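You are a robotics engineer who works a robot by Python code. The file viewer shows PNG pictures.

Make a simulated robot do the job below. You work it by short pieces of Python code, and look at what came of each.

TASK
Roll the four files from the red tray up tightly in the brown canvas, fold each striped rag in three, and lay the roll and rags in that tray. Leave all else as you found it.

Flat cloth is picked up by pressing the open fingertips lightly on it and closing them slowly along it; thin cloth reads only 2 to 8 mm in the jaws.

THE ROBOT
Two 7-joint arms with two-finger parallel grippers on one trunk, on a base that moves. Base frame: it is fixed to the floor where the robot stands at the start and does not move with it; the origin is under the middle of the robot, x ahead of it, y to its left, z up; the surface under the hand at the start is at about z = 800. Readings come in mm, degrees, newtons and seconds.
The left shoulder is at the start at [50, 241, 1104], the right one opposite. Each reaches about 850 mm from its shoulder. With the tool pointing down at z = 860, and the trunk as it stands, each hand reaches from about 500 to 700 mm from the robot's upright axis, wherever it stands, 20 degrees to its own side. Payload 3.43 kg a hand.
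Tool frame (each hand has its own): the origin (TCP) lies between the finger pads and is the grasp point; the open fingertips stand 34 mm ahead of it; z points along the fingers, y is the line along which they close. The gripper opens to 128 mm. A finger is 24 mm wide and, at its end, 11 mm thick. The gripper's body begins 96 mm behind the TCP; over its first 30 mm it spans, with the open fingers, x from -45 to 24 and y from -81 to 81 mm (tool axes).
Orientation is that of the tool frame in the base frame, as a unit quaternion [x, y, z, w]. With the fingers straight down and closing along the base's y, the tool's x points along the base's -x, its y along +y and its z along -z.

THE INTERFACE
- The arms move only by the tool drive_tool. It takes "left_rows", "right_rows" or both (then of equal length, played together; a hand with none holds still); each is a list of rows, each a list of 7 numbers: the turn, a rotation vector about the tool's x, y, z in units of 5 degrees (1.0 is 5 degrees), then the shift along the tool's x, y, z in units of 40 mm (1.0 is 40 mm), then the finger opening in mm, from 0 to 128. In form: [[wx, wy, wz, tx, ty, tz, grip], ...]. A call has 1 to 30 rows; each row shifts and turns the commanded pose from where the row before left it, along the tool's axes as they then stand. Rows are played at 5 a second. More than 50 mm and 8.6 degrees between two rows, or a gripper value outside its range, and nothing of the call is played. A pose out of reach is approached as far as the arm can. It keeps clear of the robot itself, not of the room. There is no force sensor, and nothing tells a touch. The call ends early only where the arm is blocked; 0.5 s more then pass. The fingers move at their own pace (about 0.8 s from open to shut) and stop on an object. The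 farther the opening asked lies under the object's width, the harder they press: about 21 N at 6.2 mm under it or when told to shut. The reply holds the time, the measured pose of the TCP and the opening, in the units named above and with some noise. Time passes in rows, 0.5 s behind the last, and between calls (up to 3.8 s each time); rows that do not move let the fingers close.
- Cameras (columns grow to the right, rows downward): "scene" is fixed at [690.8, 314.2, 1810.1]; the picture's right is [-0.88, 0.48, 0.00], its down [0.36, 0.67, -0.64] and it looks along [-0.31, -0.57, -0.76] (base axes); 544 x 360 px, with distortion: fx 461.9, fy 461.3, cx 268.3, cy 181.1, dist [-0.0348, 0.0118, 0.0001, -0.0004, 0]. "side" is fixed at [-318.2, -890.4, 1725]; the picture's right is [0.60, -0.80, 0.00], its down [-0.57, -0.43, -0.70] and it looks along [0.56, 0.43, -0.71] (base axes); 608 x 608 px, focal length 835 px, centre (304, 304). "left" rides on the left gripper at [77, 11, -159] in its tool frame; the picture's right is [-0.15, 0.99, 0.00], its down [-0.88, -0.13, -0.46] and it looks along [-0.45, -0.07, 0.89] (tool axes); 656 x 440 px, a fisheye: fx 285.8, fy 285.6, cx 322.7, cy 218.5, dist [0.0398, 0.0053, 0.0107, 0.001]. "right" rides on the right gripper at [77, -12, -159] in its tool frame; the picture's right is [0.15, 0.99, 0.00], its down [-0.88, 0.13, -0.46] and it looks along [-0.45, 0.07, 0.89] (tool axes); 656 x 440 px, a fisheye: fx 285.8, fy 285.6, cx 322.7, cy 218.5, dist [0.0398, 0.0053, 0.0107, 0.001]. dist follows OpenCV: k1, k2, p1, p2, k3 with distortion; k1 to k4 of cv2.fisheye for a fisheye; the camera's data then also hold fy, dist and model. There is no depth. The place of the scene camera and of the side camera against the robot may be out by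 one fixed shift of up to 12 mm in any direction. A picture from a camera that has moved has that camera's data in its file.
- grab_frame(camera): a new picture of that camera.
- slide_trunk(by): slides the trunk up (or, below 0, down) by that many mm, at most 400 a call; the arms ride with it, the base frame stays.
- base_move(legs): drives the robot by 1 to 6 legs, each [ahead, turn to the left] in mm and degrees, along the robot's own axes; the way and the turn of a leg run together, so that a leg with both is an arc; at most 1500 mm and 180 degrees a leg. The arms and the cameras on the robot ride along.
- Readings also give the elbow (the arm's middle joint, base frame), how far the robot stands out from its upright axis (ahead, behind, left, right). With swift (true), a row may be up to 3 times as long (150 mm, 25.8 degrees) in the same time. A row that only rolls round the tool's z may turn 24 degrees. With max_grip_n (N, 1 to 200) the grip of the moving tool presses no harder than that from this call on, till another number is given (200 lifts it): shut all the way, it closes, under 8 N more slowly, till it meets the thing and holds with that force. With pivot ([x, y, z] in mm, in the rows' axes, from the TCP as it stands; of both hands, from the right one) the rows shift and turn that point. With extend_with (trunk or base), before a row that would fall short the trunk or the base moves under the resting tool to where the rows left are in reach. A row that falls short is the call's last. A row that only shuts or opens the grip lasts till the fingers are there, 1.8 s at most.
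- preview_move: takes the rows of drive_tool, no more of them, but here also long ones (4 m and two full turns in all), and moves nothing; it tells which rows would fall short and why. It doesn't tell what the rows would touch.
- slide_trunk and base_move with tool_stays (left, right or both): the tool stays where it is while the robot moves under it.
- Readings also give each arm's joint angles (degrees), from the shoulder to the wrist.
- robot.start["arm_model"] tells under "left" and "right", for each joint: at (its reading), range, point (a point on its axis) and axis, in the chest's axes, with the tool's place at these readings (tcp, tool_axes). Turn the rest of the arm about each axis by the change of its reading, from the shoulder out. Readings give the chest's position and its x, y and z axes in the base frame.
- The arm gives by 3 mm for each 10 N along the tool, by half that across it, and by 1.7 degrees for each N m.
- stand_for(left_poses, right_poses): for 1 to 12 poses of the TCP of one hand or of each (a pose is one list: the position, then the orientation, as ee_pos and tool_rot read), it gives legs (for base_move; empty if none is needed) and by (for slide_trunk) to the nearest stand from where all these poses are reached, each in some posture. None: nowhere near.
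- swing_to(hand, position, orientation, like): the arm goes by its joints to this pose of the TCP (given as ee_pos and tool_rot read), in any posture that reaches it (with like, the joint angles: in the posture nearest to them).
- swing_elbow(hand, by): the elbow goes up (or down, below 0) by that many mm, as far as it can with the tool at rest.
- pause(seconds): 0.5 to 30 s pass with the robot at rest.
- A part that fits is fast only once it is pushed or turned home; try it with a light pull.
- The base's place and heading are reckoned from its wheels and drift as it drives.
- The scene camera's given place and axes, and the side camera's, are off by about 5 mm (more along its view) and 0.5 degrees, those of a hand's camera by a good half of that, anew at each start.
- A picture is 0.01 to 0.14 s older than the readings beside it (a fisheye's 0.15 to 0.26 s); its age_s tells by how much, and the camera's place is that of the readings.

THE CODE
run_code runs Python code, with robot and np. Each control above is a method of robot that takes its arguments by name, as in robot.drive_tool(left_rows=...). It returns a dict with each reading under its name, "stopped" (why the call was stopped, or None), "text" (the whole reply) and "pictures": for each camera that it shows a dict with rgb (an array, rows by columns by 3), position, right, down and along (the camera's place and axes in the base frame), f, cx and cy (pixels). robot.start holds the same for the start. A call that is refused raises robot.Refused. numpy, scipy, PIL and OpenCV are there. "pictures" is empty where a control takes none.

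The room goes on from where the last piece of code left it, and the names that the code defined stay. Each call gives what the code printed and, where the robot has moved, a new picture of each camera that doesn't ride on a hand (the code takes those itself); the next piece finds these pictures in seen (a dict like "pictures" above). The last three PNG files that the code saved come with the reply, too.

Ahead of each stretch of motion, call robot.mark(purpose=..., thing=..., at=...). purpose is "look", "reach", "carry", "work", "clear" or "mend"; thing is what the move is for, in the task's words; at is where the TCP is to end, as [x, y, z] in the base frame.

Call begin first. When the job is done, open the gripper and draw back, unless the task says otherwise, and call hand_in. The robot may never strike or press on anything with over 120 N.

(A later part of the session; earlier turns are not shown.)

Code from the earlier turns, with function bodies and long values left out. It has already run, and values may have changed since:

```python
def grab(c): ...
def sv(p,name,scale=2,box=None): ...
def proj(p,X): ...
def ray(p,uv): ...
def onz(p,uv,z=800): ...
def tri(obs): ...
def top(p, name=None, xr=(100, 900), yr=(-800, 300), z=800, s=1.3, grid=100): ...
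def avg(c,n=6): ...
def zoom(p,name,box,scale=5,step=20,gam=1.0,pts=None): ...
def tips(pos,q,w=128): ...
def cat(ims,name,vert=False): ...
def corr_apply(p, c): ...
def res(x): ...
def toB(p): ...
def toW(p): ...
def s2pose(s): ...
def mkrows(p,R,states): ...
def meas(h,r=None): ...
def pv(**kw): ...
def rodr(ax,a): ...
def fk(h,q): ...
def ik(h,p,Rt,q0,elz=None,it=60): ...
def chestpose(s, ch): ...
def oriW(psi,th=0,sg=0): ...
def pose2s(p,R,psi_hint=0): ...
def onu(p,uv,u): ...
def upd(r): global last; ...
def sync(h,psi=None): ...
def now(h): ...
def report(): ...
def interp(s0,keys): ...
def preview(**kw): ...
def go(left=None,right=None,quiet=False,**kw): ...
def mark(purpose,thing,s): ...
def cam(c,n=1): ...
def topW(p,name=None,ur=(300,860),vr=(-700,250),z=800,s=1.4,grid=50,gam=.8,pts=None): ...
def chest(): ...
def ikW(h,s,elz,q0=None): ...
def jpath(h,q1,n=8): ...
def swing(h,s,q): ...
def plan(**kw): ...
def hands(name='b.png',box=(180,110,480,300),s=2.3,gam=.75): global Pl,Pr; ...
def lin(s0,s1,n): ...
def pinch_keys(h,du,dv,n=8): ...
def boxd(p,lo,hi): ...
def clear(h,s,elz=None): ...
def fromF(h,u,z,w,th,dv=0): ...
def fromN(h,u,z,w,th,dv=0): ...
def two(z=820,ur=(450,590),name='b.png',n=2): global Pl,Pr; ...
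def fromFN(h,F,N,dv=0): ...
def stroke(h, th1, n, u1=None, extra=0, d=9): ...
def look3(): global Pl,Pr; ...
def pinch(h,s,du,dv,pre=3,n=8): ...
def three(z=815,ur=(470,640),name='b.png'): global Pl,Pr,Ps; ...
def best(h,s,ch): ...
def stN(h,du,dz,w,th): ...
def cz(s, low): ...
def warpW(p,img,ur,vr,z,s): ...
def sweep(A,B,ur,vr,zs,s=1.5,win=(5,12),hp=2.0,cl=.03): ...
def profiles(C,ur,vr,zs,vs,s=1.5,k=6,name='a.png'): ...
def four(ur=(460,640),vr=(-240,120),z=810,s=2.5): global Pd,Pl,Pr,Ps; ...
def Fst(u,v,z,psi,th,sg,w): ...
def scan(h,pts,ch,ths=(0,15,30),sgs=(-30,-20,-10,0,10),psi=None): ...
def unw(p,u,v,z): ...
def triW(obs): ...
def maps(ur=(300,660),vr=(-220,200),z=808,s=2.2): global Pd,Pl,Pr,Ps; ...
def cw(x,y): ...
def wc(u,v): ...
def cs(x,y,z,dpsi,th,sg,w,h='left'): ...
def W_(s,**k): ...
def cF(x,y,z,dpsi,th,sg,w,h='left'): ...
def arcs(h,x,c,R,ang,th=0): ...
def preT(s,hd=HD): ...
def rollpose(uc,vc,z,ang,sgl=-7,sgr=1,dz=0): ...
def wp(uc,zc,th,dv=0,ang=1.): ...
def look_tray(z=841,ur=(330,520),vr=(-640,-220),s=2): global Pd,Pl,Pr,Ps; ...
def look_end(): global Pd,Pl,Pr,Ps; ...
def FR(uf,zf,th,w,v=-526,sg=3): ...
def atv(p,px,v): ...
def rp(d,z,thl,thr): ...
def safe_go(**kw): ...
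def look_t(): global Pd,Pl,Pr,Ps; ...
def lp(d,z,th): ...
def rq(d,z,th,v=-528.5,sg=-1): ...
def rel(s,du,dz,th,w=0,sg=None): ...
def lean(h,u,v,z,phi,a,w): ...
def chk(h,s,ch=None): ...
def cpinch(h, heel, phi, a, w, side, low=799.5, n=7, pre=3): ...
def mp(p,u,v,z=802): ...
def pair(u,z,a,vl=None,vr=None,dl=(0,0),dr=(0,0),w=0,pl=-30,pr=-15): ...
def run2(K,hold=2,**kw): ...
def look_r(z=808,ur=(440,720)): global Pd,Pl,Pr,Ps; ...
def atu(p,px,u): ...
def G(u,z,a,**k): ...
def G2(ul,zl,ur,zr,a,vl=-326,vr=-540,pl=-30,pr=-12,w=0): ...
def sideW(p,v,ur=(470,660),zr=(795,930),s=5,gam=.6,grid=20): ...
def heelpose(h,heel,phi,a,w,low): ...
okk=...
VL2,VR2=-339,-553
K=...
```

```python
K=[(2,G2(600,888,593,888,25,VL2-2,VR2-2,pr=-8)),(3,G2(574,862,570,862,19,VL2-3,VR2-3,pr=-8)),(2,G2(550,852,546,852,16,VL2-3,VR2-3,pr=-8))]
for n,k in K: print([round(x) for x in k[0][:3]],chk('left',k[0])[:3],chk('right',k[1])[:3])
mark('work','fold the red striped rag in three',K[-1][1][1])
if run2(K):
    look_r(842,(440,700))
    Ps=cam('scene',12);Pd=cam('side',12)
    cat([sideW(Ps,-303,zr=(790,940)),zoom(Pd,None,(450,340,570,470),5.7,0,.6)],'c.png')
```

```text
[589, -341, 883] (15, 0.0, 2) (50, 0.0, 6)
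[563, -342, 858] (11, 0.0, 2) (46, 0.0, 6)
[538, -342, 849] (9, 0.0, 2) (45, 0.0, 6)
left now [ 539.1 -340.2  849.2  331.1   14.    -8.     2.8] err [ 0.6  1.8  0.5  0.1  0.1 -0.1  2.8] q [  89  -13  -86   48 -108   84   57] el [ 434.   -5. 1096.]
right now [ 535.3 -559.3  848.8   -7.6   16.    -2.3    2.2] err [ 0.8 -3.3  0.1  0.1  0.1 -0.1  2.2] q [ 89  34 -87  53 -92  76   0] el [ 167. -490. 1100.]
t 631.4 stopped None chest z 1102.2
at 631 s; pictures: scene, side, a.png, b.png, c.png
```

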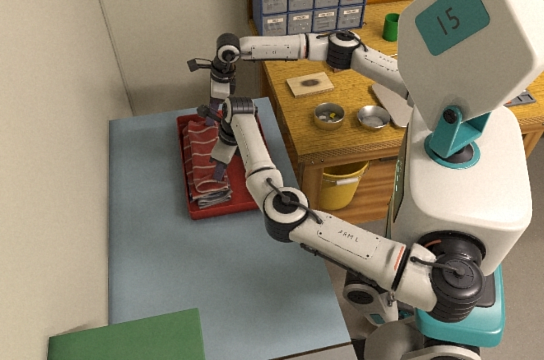

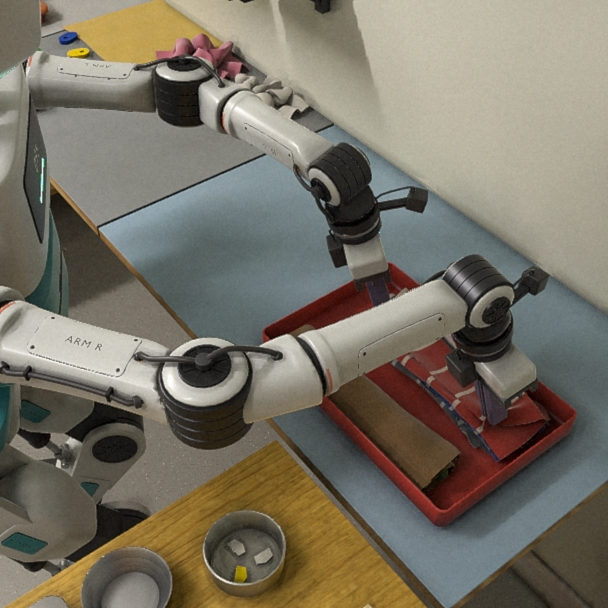

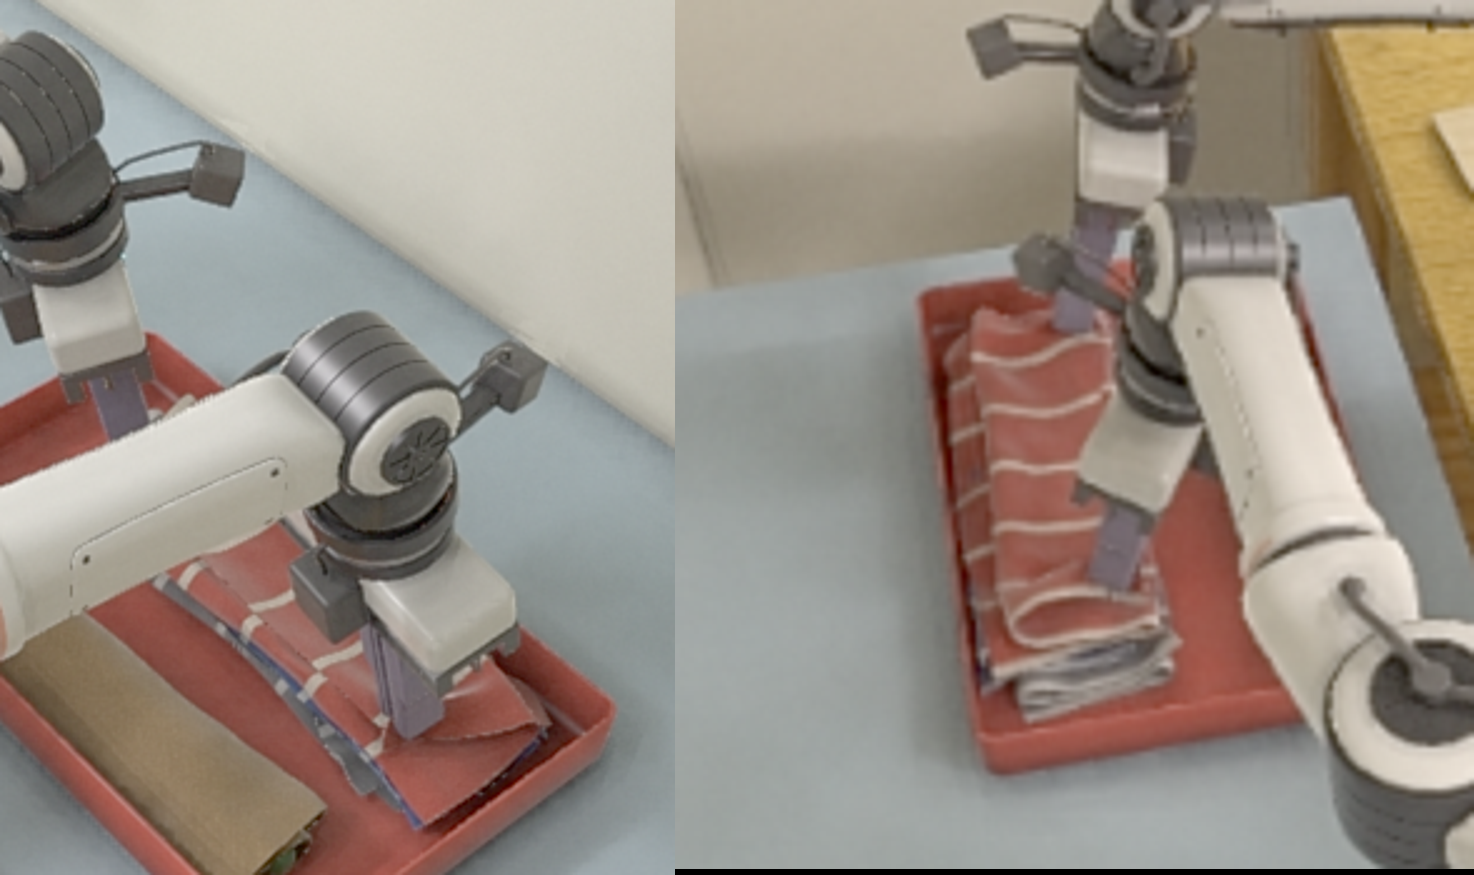

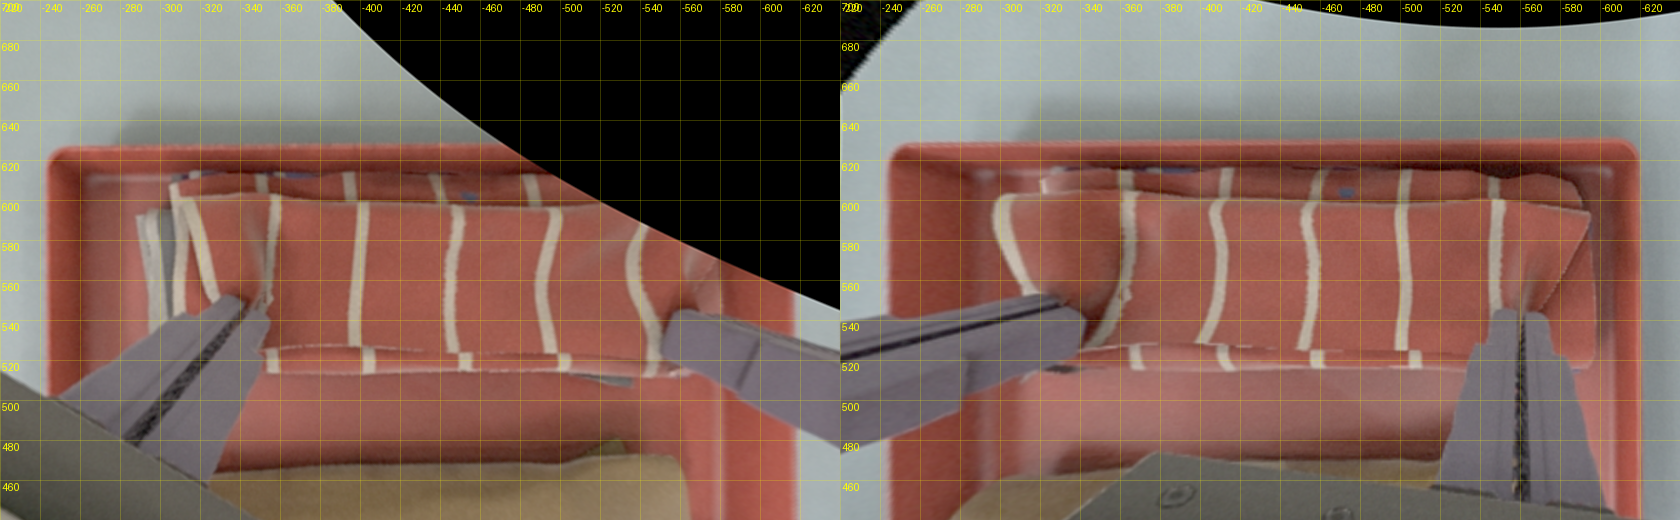

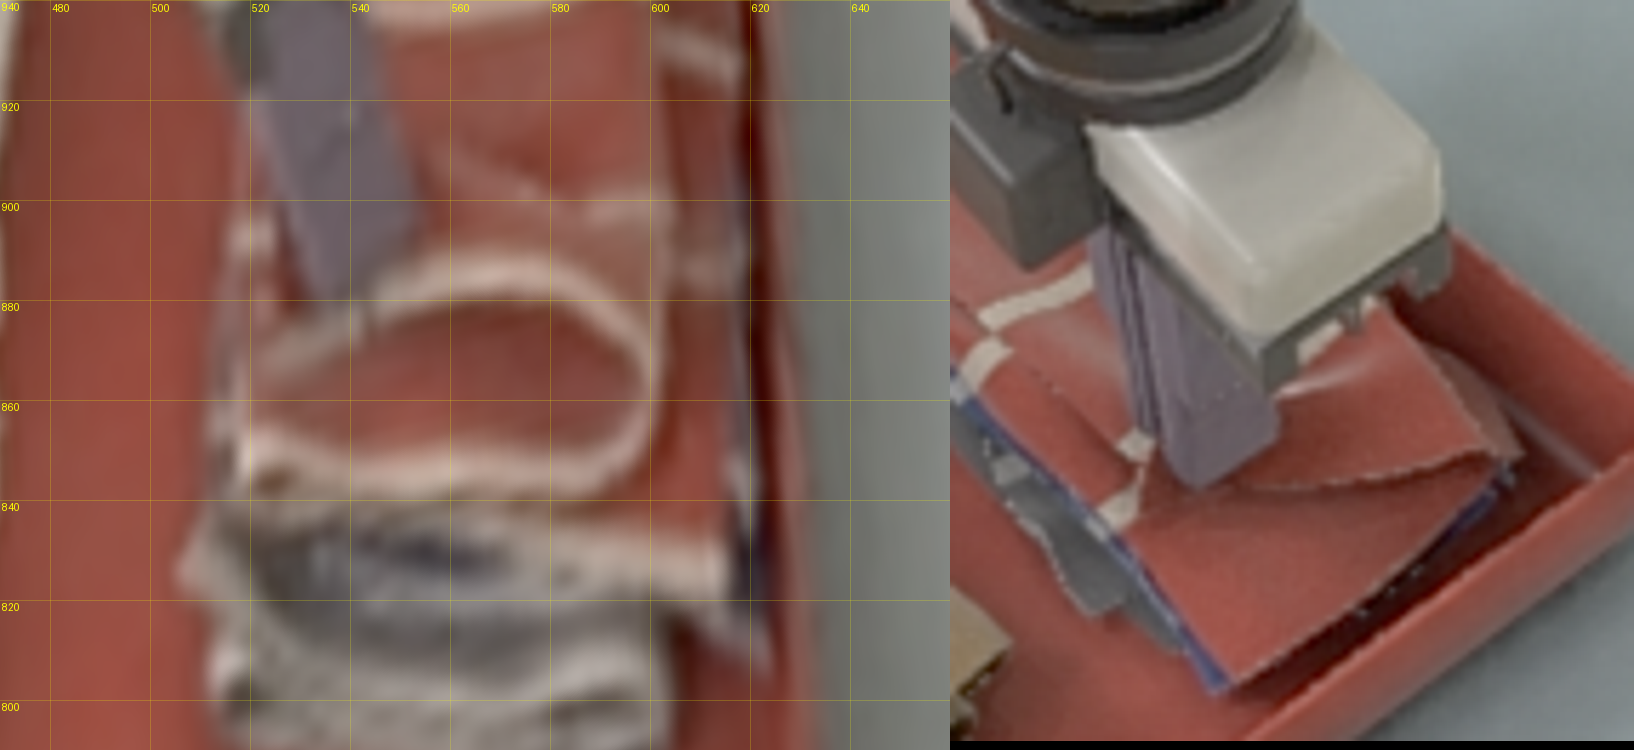

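```python
L0,R0=G2(551,828,547,827,15,VL2-5,VR2-5,pr=-8)
L1=W_(L0,du=-1,dv=16,w=38);R1=W_(R0,du=0,dv=-17,w=38)
L2=W_(L1,dz=30,dv=2,w=42);R2=W_(R1,dz=30,dv=0,w=42)
L3=lean('left',545,-290,925,-28,17,44);R3=lean('right',540,-570,925,-8,15,44)
print([chk('left',s)[:3] for s in(L0,L1,L3)],[chk('right',s)[:3] for s in(R0,R1,R3)])
mark('work','fold the red striped rag in three',R1)
if safe_go(left=[(3,L0),(1,[]),(5,L1),(1,[])],right=[(3,R0),(1,[]),(5,R1),(1,[])]):
    mark('clear','red striped rag',R3)
    if safe_go(left=[(2,L2),(2,L3),(2,[])],right=[(2,R2),(2,R3),(2,[])]):
        look_r(838,(380,660))
        Ps=cam('scene',12);Pd=cam('side',12)
        cat([sideW(Ps,-303,zr=(790,940)),zoom(Pd,None,(450,340,570,470),5.7,0,.6)],'c.png')
```

```text
[(8, 0.0, 2), (13, 0.0, 2), (22, 0.0, 2)] [(39, 0.0, 3), (39, 0.0, 6), (37, 0.0, 6)]
left now [ 539.3 -325.8  825.4  331.    13.4   -7.5   38. ] err [ 0.9  2.2  0.5  0.2  0.3 -0.   0. ] q [  86  -10  -87   52 -108   83   58] el [ 445.    8. 1084.]
right now [ 536.6 -578.2  824.6   -8.    14.8   -1.9   37.6] err [ 1.2 -3.2  0.7 -0.2 -0.1  0.2 -0.4] q [ 87  31 -87  43 -91  75  -6] el [ 181. -480. 1089.]
t 633.6 stopped None chest z 1102.2
left now [ 545.7 -287.7  925.2  333.4   15.2   -8.    44. ] err [ 0.7  2.3  0.2  0.3  0.1 -0.2  0. ] q [  95   -1  -82   65 -104   92   64] el [ 470.   46. 1133.]
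right now [ 541.1 -573.4  925.    -7.8   14.8   -2.4   43.6] err [ 1.1 -3.4 -0.  -0.  -0.1 -0.3 -0.4] q [ 97  28 -86  40 -91  85  -6] el [ 190. -470. 1137.]
t 636.2 stopped None chest z 1102.2
at 636 s; pictures: scene, side, a.png, b.png, c.png
```

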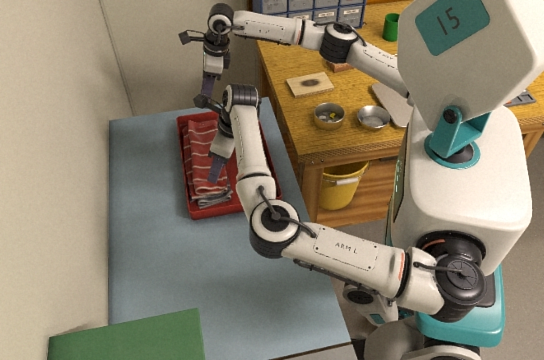

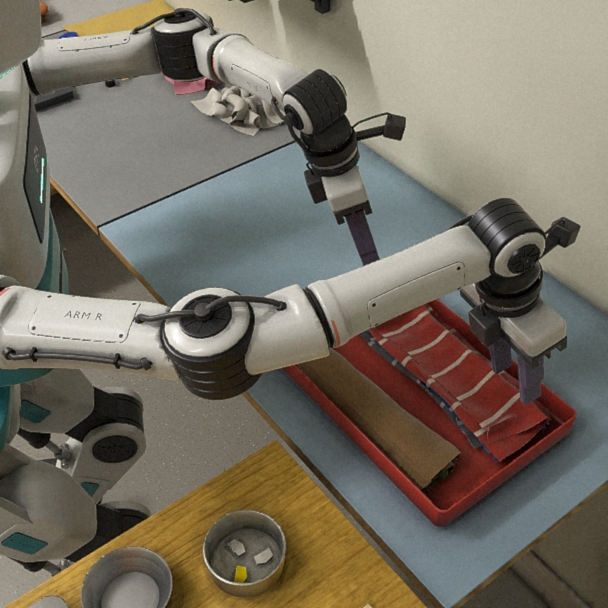

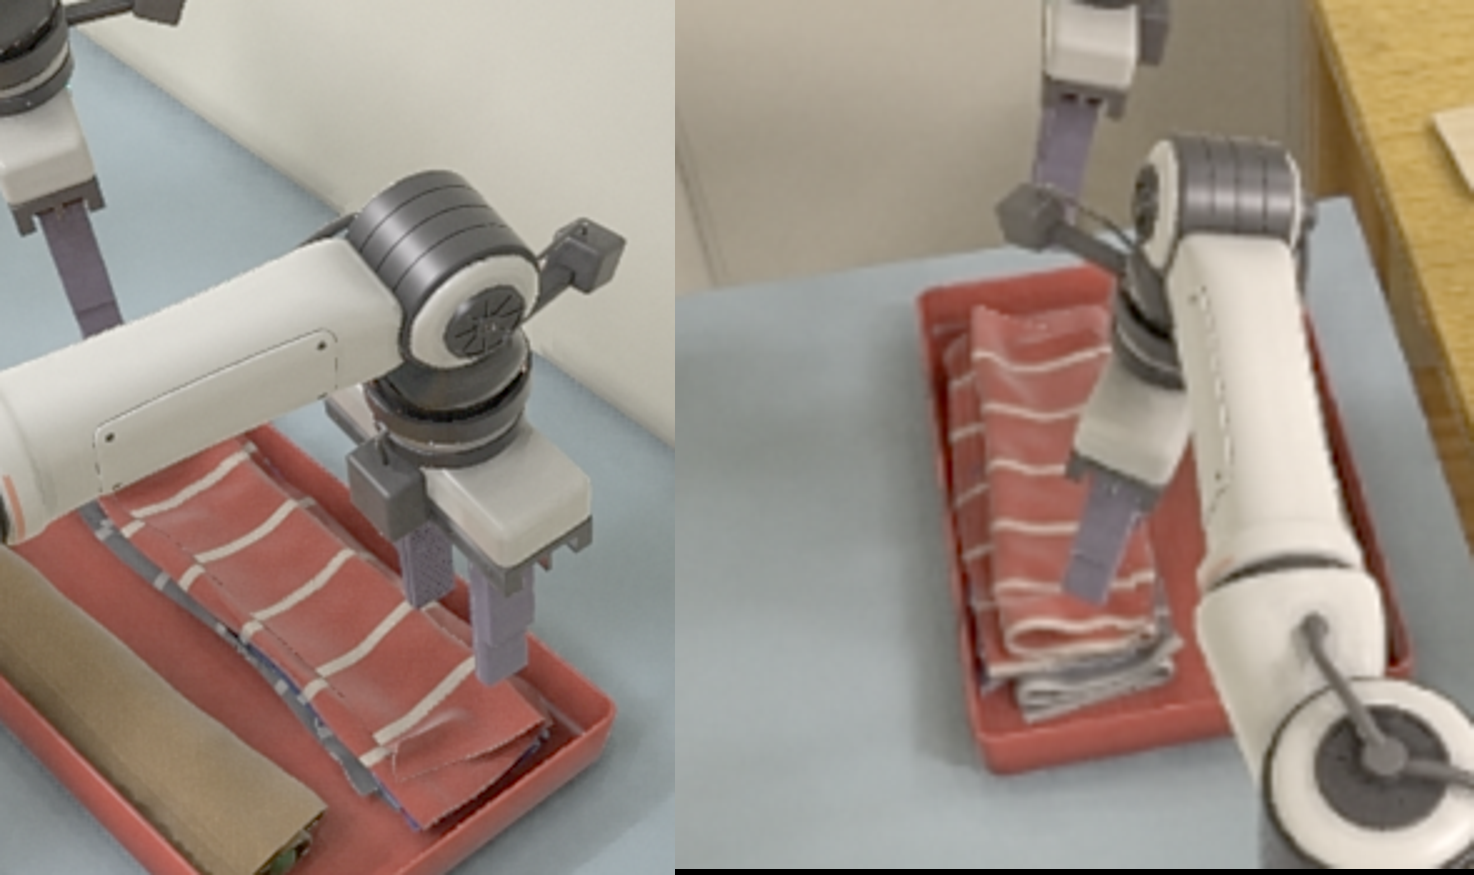

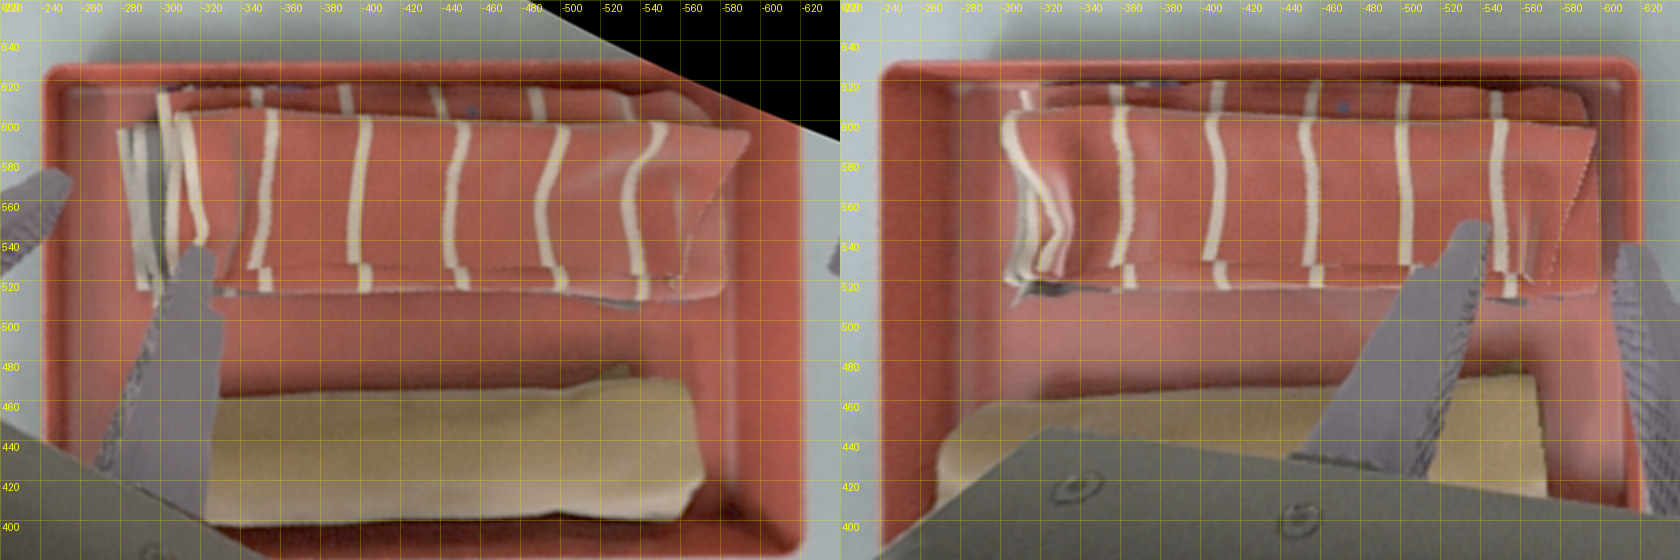

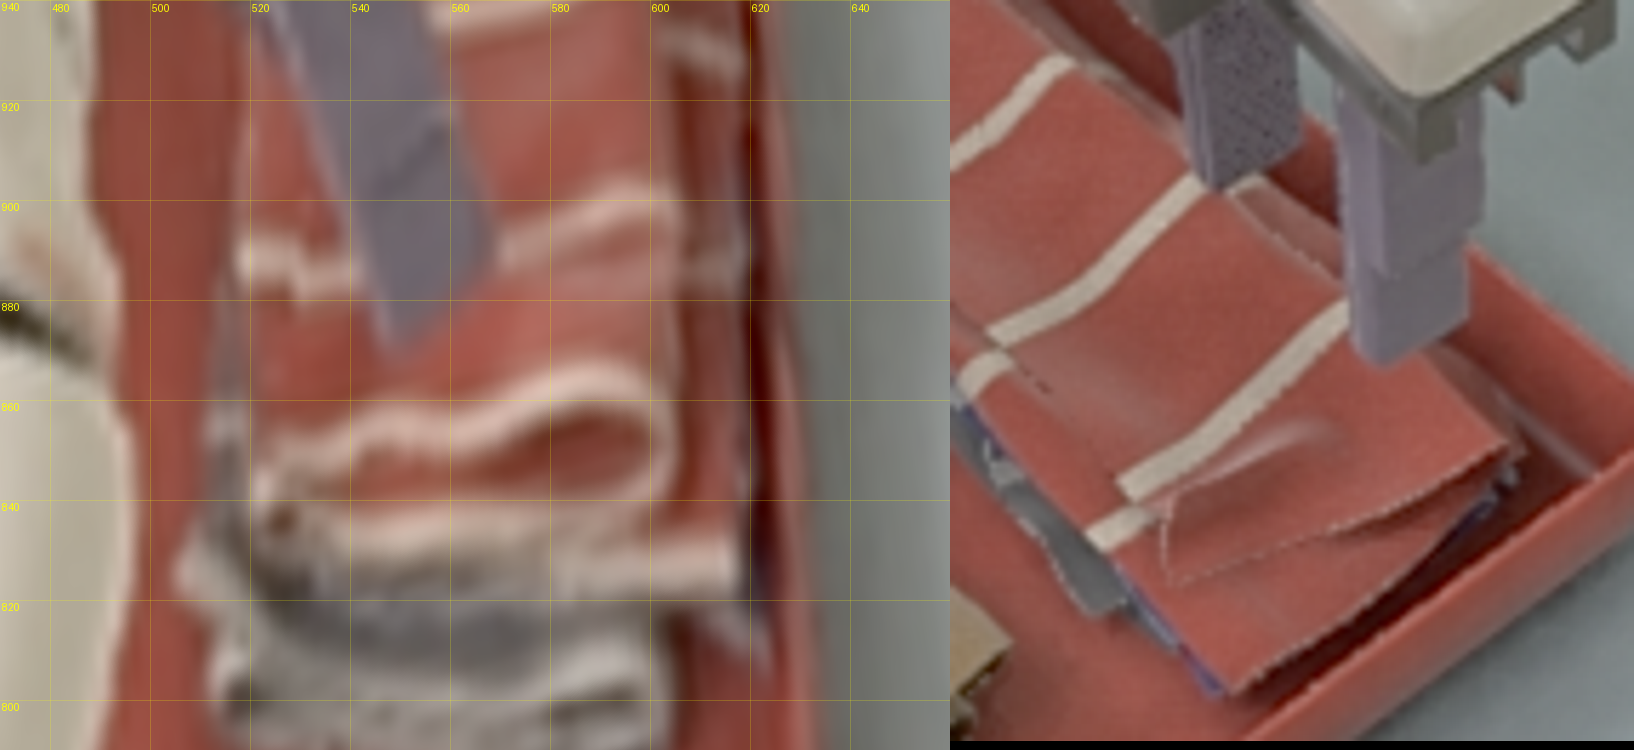

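```python
L=lean('left',470,-110,1000,-25,22,90);R=lean('right',440,-610,1010,-15,20,90)
print(chk('left',L),chk('right',R),clear('left',L))
mark('clear','roll and rags in the red tray',R)
if safe_go(left=[(6,L),(3,[])],right=[(6,R),(3,[])]):
    Pd=cam('side',12);Ps=cam('scene',12);Pl=cam('left',8);Pr=cam('right',8)
    cat([zoom(Pd,None,(250,250,590,540),3,0,.6),zoom(Ps,None,(165,95,300,230),6.4,0,.6)],'a.png')
    cat([zoom(Pl,None,(0,0,656,440),1.5,0,.6),zoom(Pr,None,(0,0,656,440),1.5,0,.6)],'b.png')
    st=robot.start['pictures']
    cat([cat([zoom(st['scene'],None,(0,0,544,360),1.25,0,.8),zoom(Ps,None,(0,0,544,360),1.25,0,.8)],None,True),zoom(st['side'],None,(0,0,608,608),1.1,0,.8),zoom(Pd,None,(0,0,608,608),1.1,0,.8)],'c.png')
```

```text
(9, 0.0, 6, 60, [101, 26, -72, 117, -93, 106, 89]) (26, 0.0, 6, 60, [106, 52, -86, 68, -89, 89, 6]) {'shelf': 57, 'wall': 332, 'lowz': 1104, 'err': 0.0, 'margin': (1, 6), 'q': [94, 24, -65, 117, -97, 113, 89]}
left now [ 470.7 -107.6 1000.   336.4   20.    -8.9   89.8] err [ 0.7  2.4  0.  -0.2 -0.1  0.2 -0.2] q [108  28 -80 117 -89 100  89] el [ 500.  204. 1195.]
right now [ 440.7 -613.5 1011.1  -14.1   19.3   -5.3   89.6] err [ 0.7 -3.5  1.1  0.  -0.  -0.2 -0.4] q [105  51 -83  67 -91  91   5] el [  78. -525. 1158.]
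t 638.1 stopped None chest z 1102.3
at 638 s; pictures: scene, side, a.png, b.png
```

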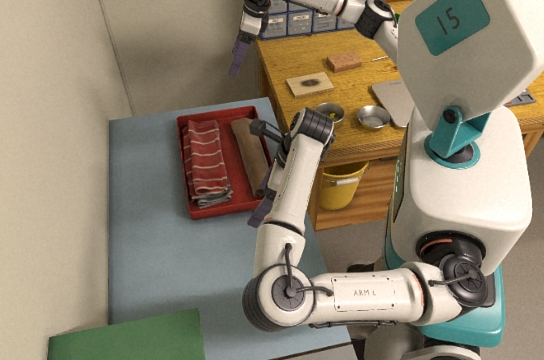

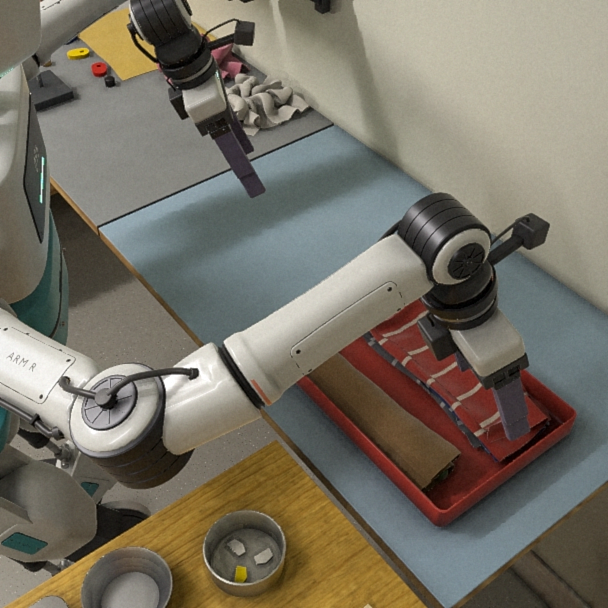

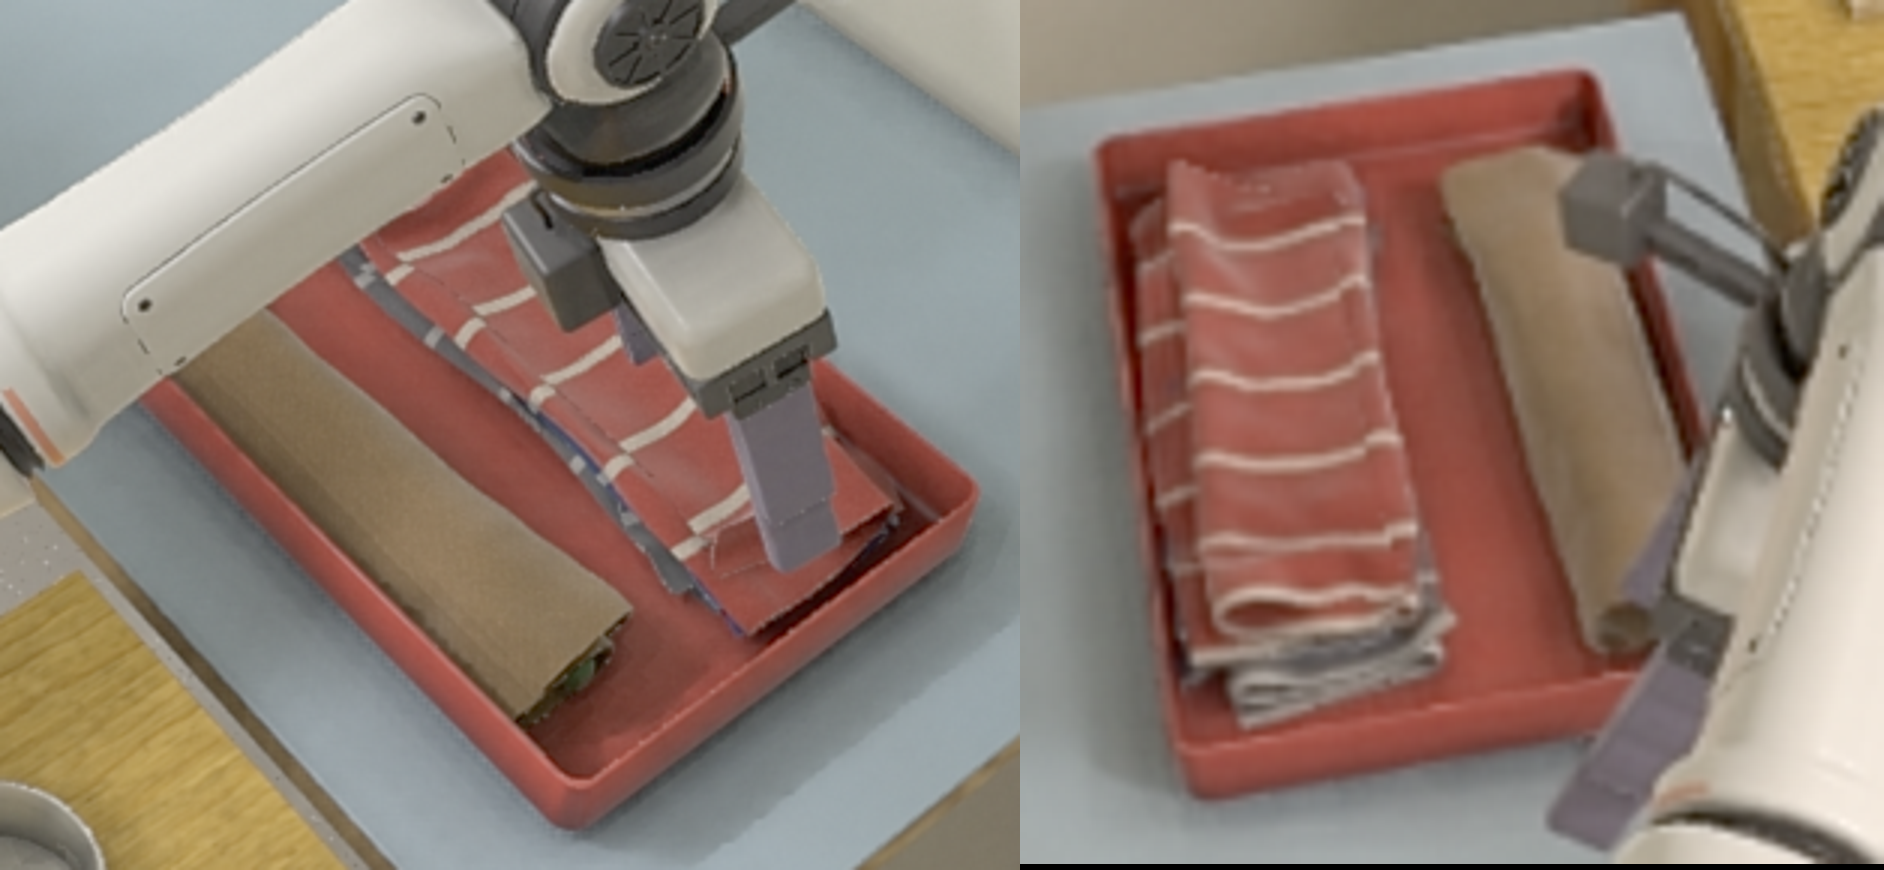

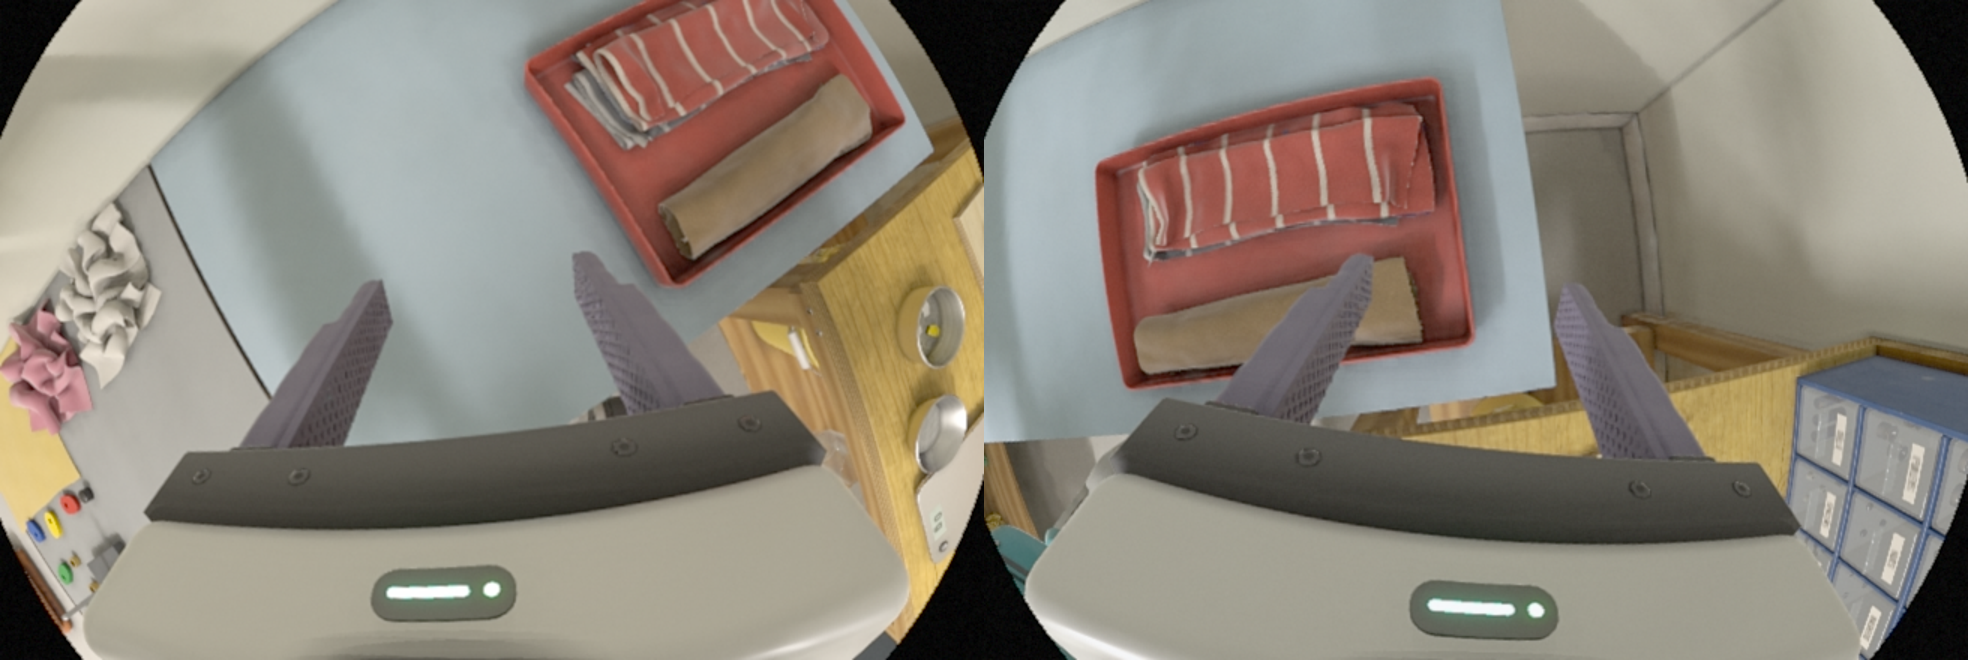

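```python
st=robot.start['pictures']; print(list(st))
cat([zoom(st['scene'],None,(0,0,544,360),1.6,0,.8),zoom(Ps,None,(0,0,544,360),1.6,0,.8)],'a.png')
cat([zoom(st['side'],None,(0,0,608,608),1.4,0,.8),zoom(Pd,None,(0,0,608,608),1.4,0,.8)],'b.png')
cat([zoom(Pl,None,(425,100,515,185),8,0,.6),zoom(Pd,None,(400,430,480,505),9,0,.6)],'c.png')
```

```text
['scene', 'right', 'left', 'side']
at 638 s; pictures: a.png, b.png, c.png
```

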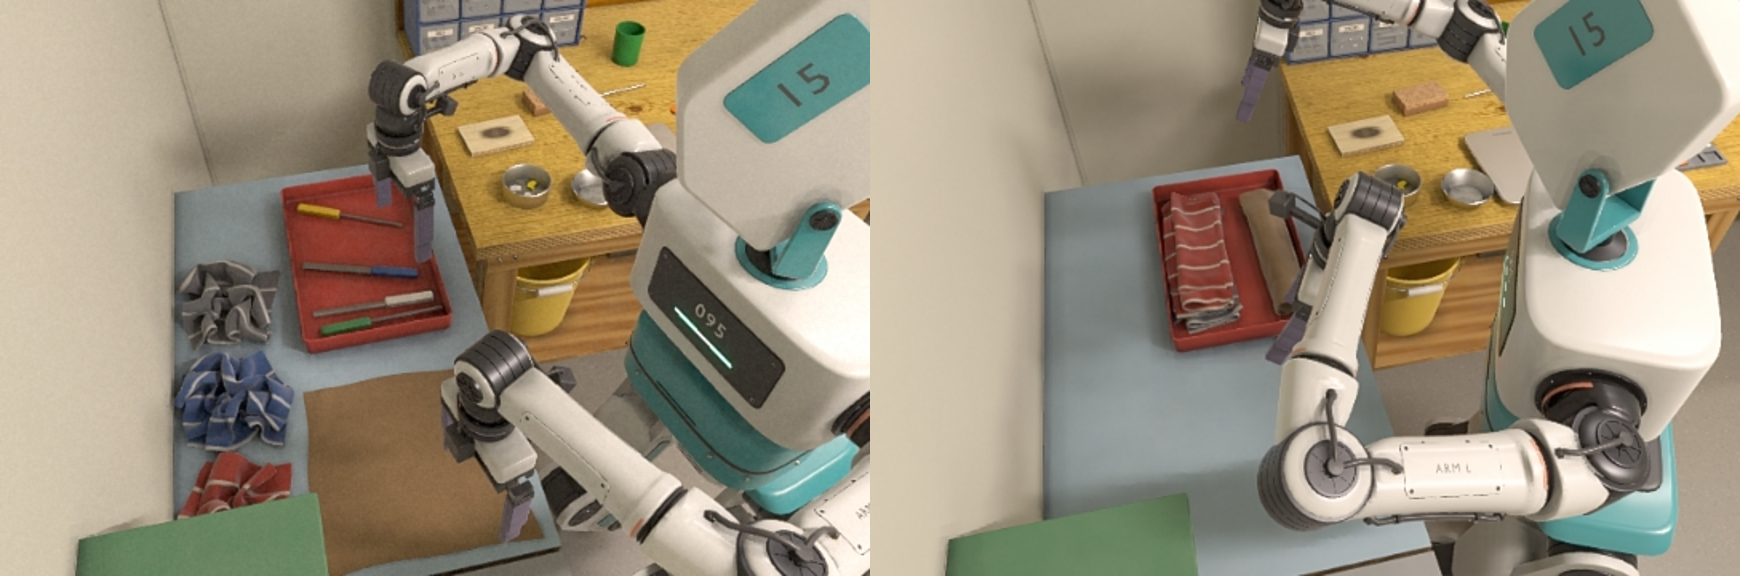

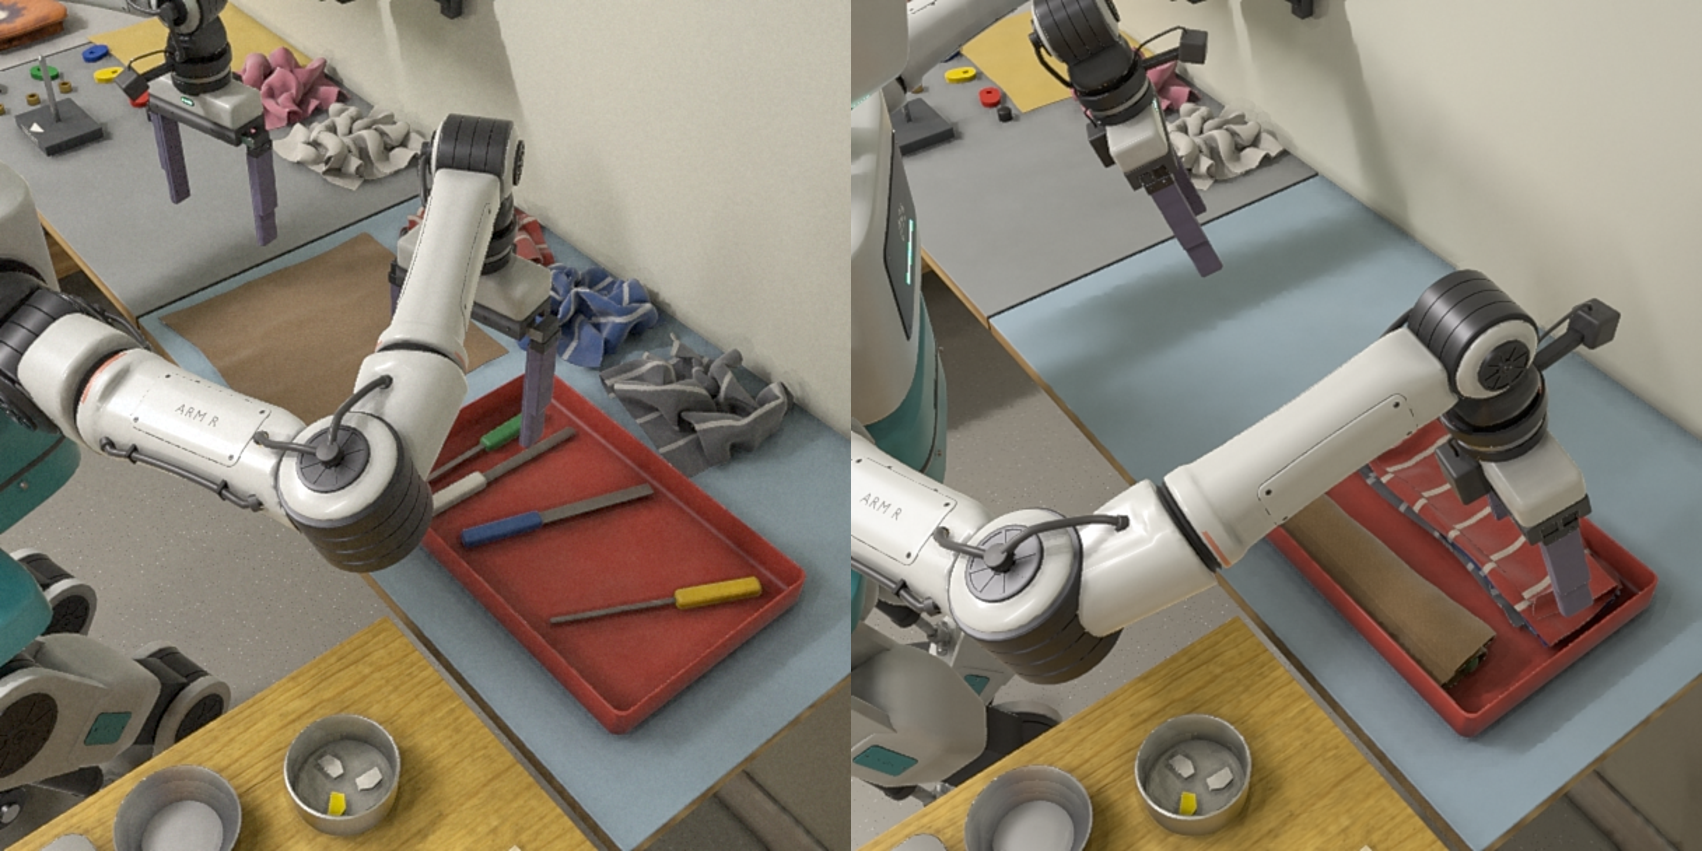

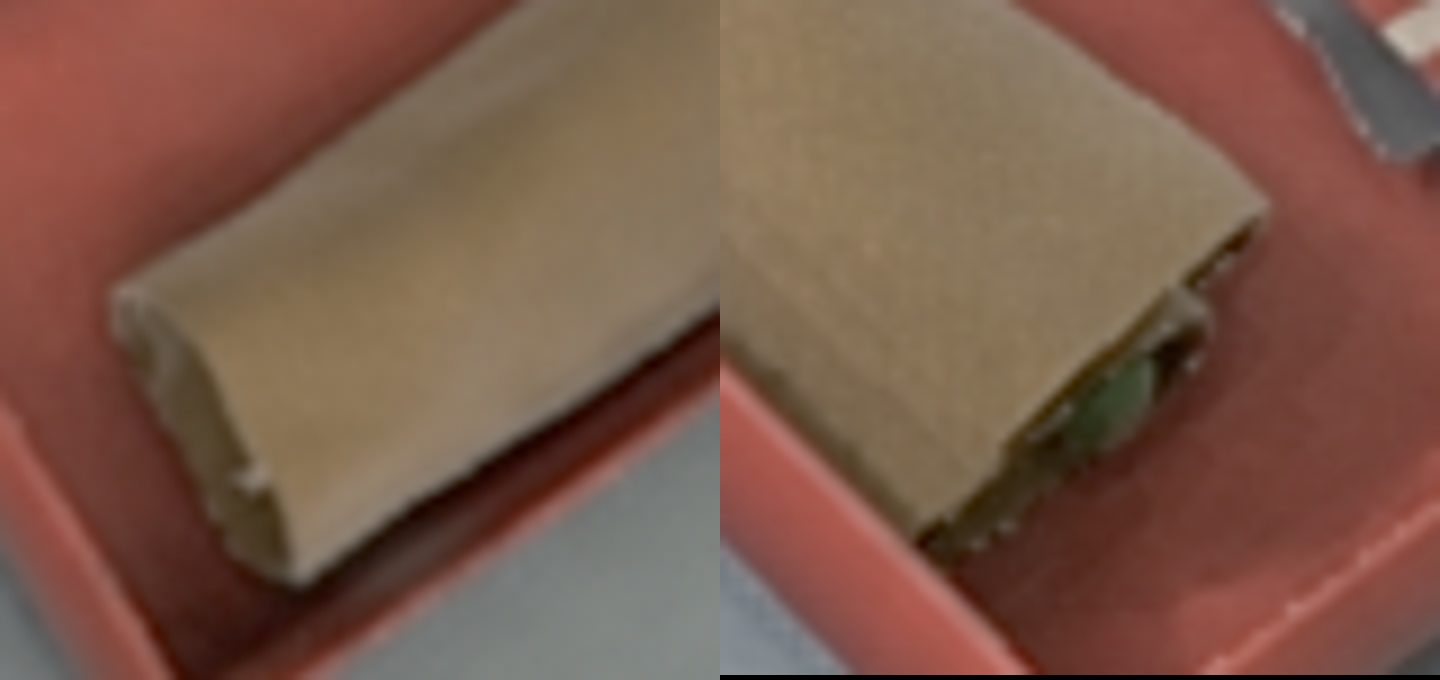

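Request:
hand_in()

```text
Handed in.
```

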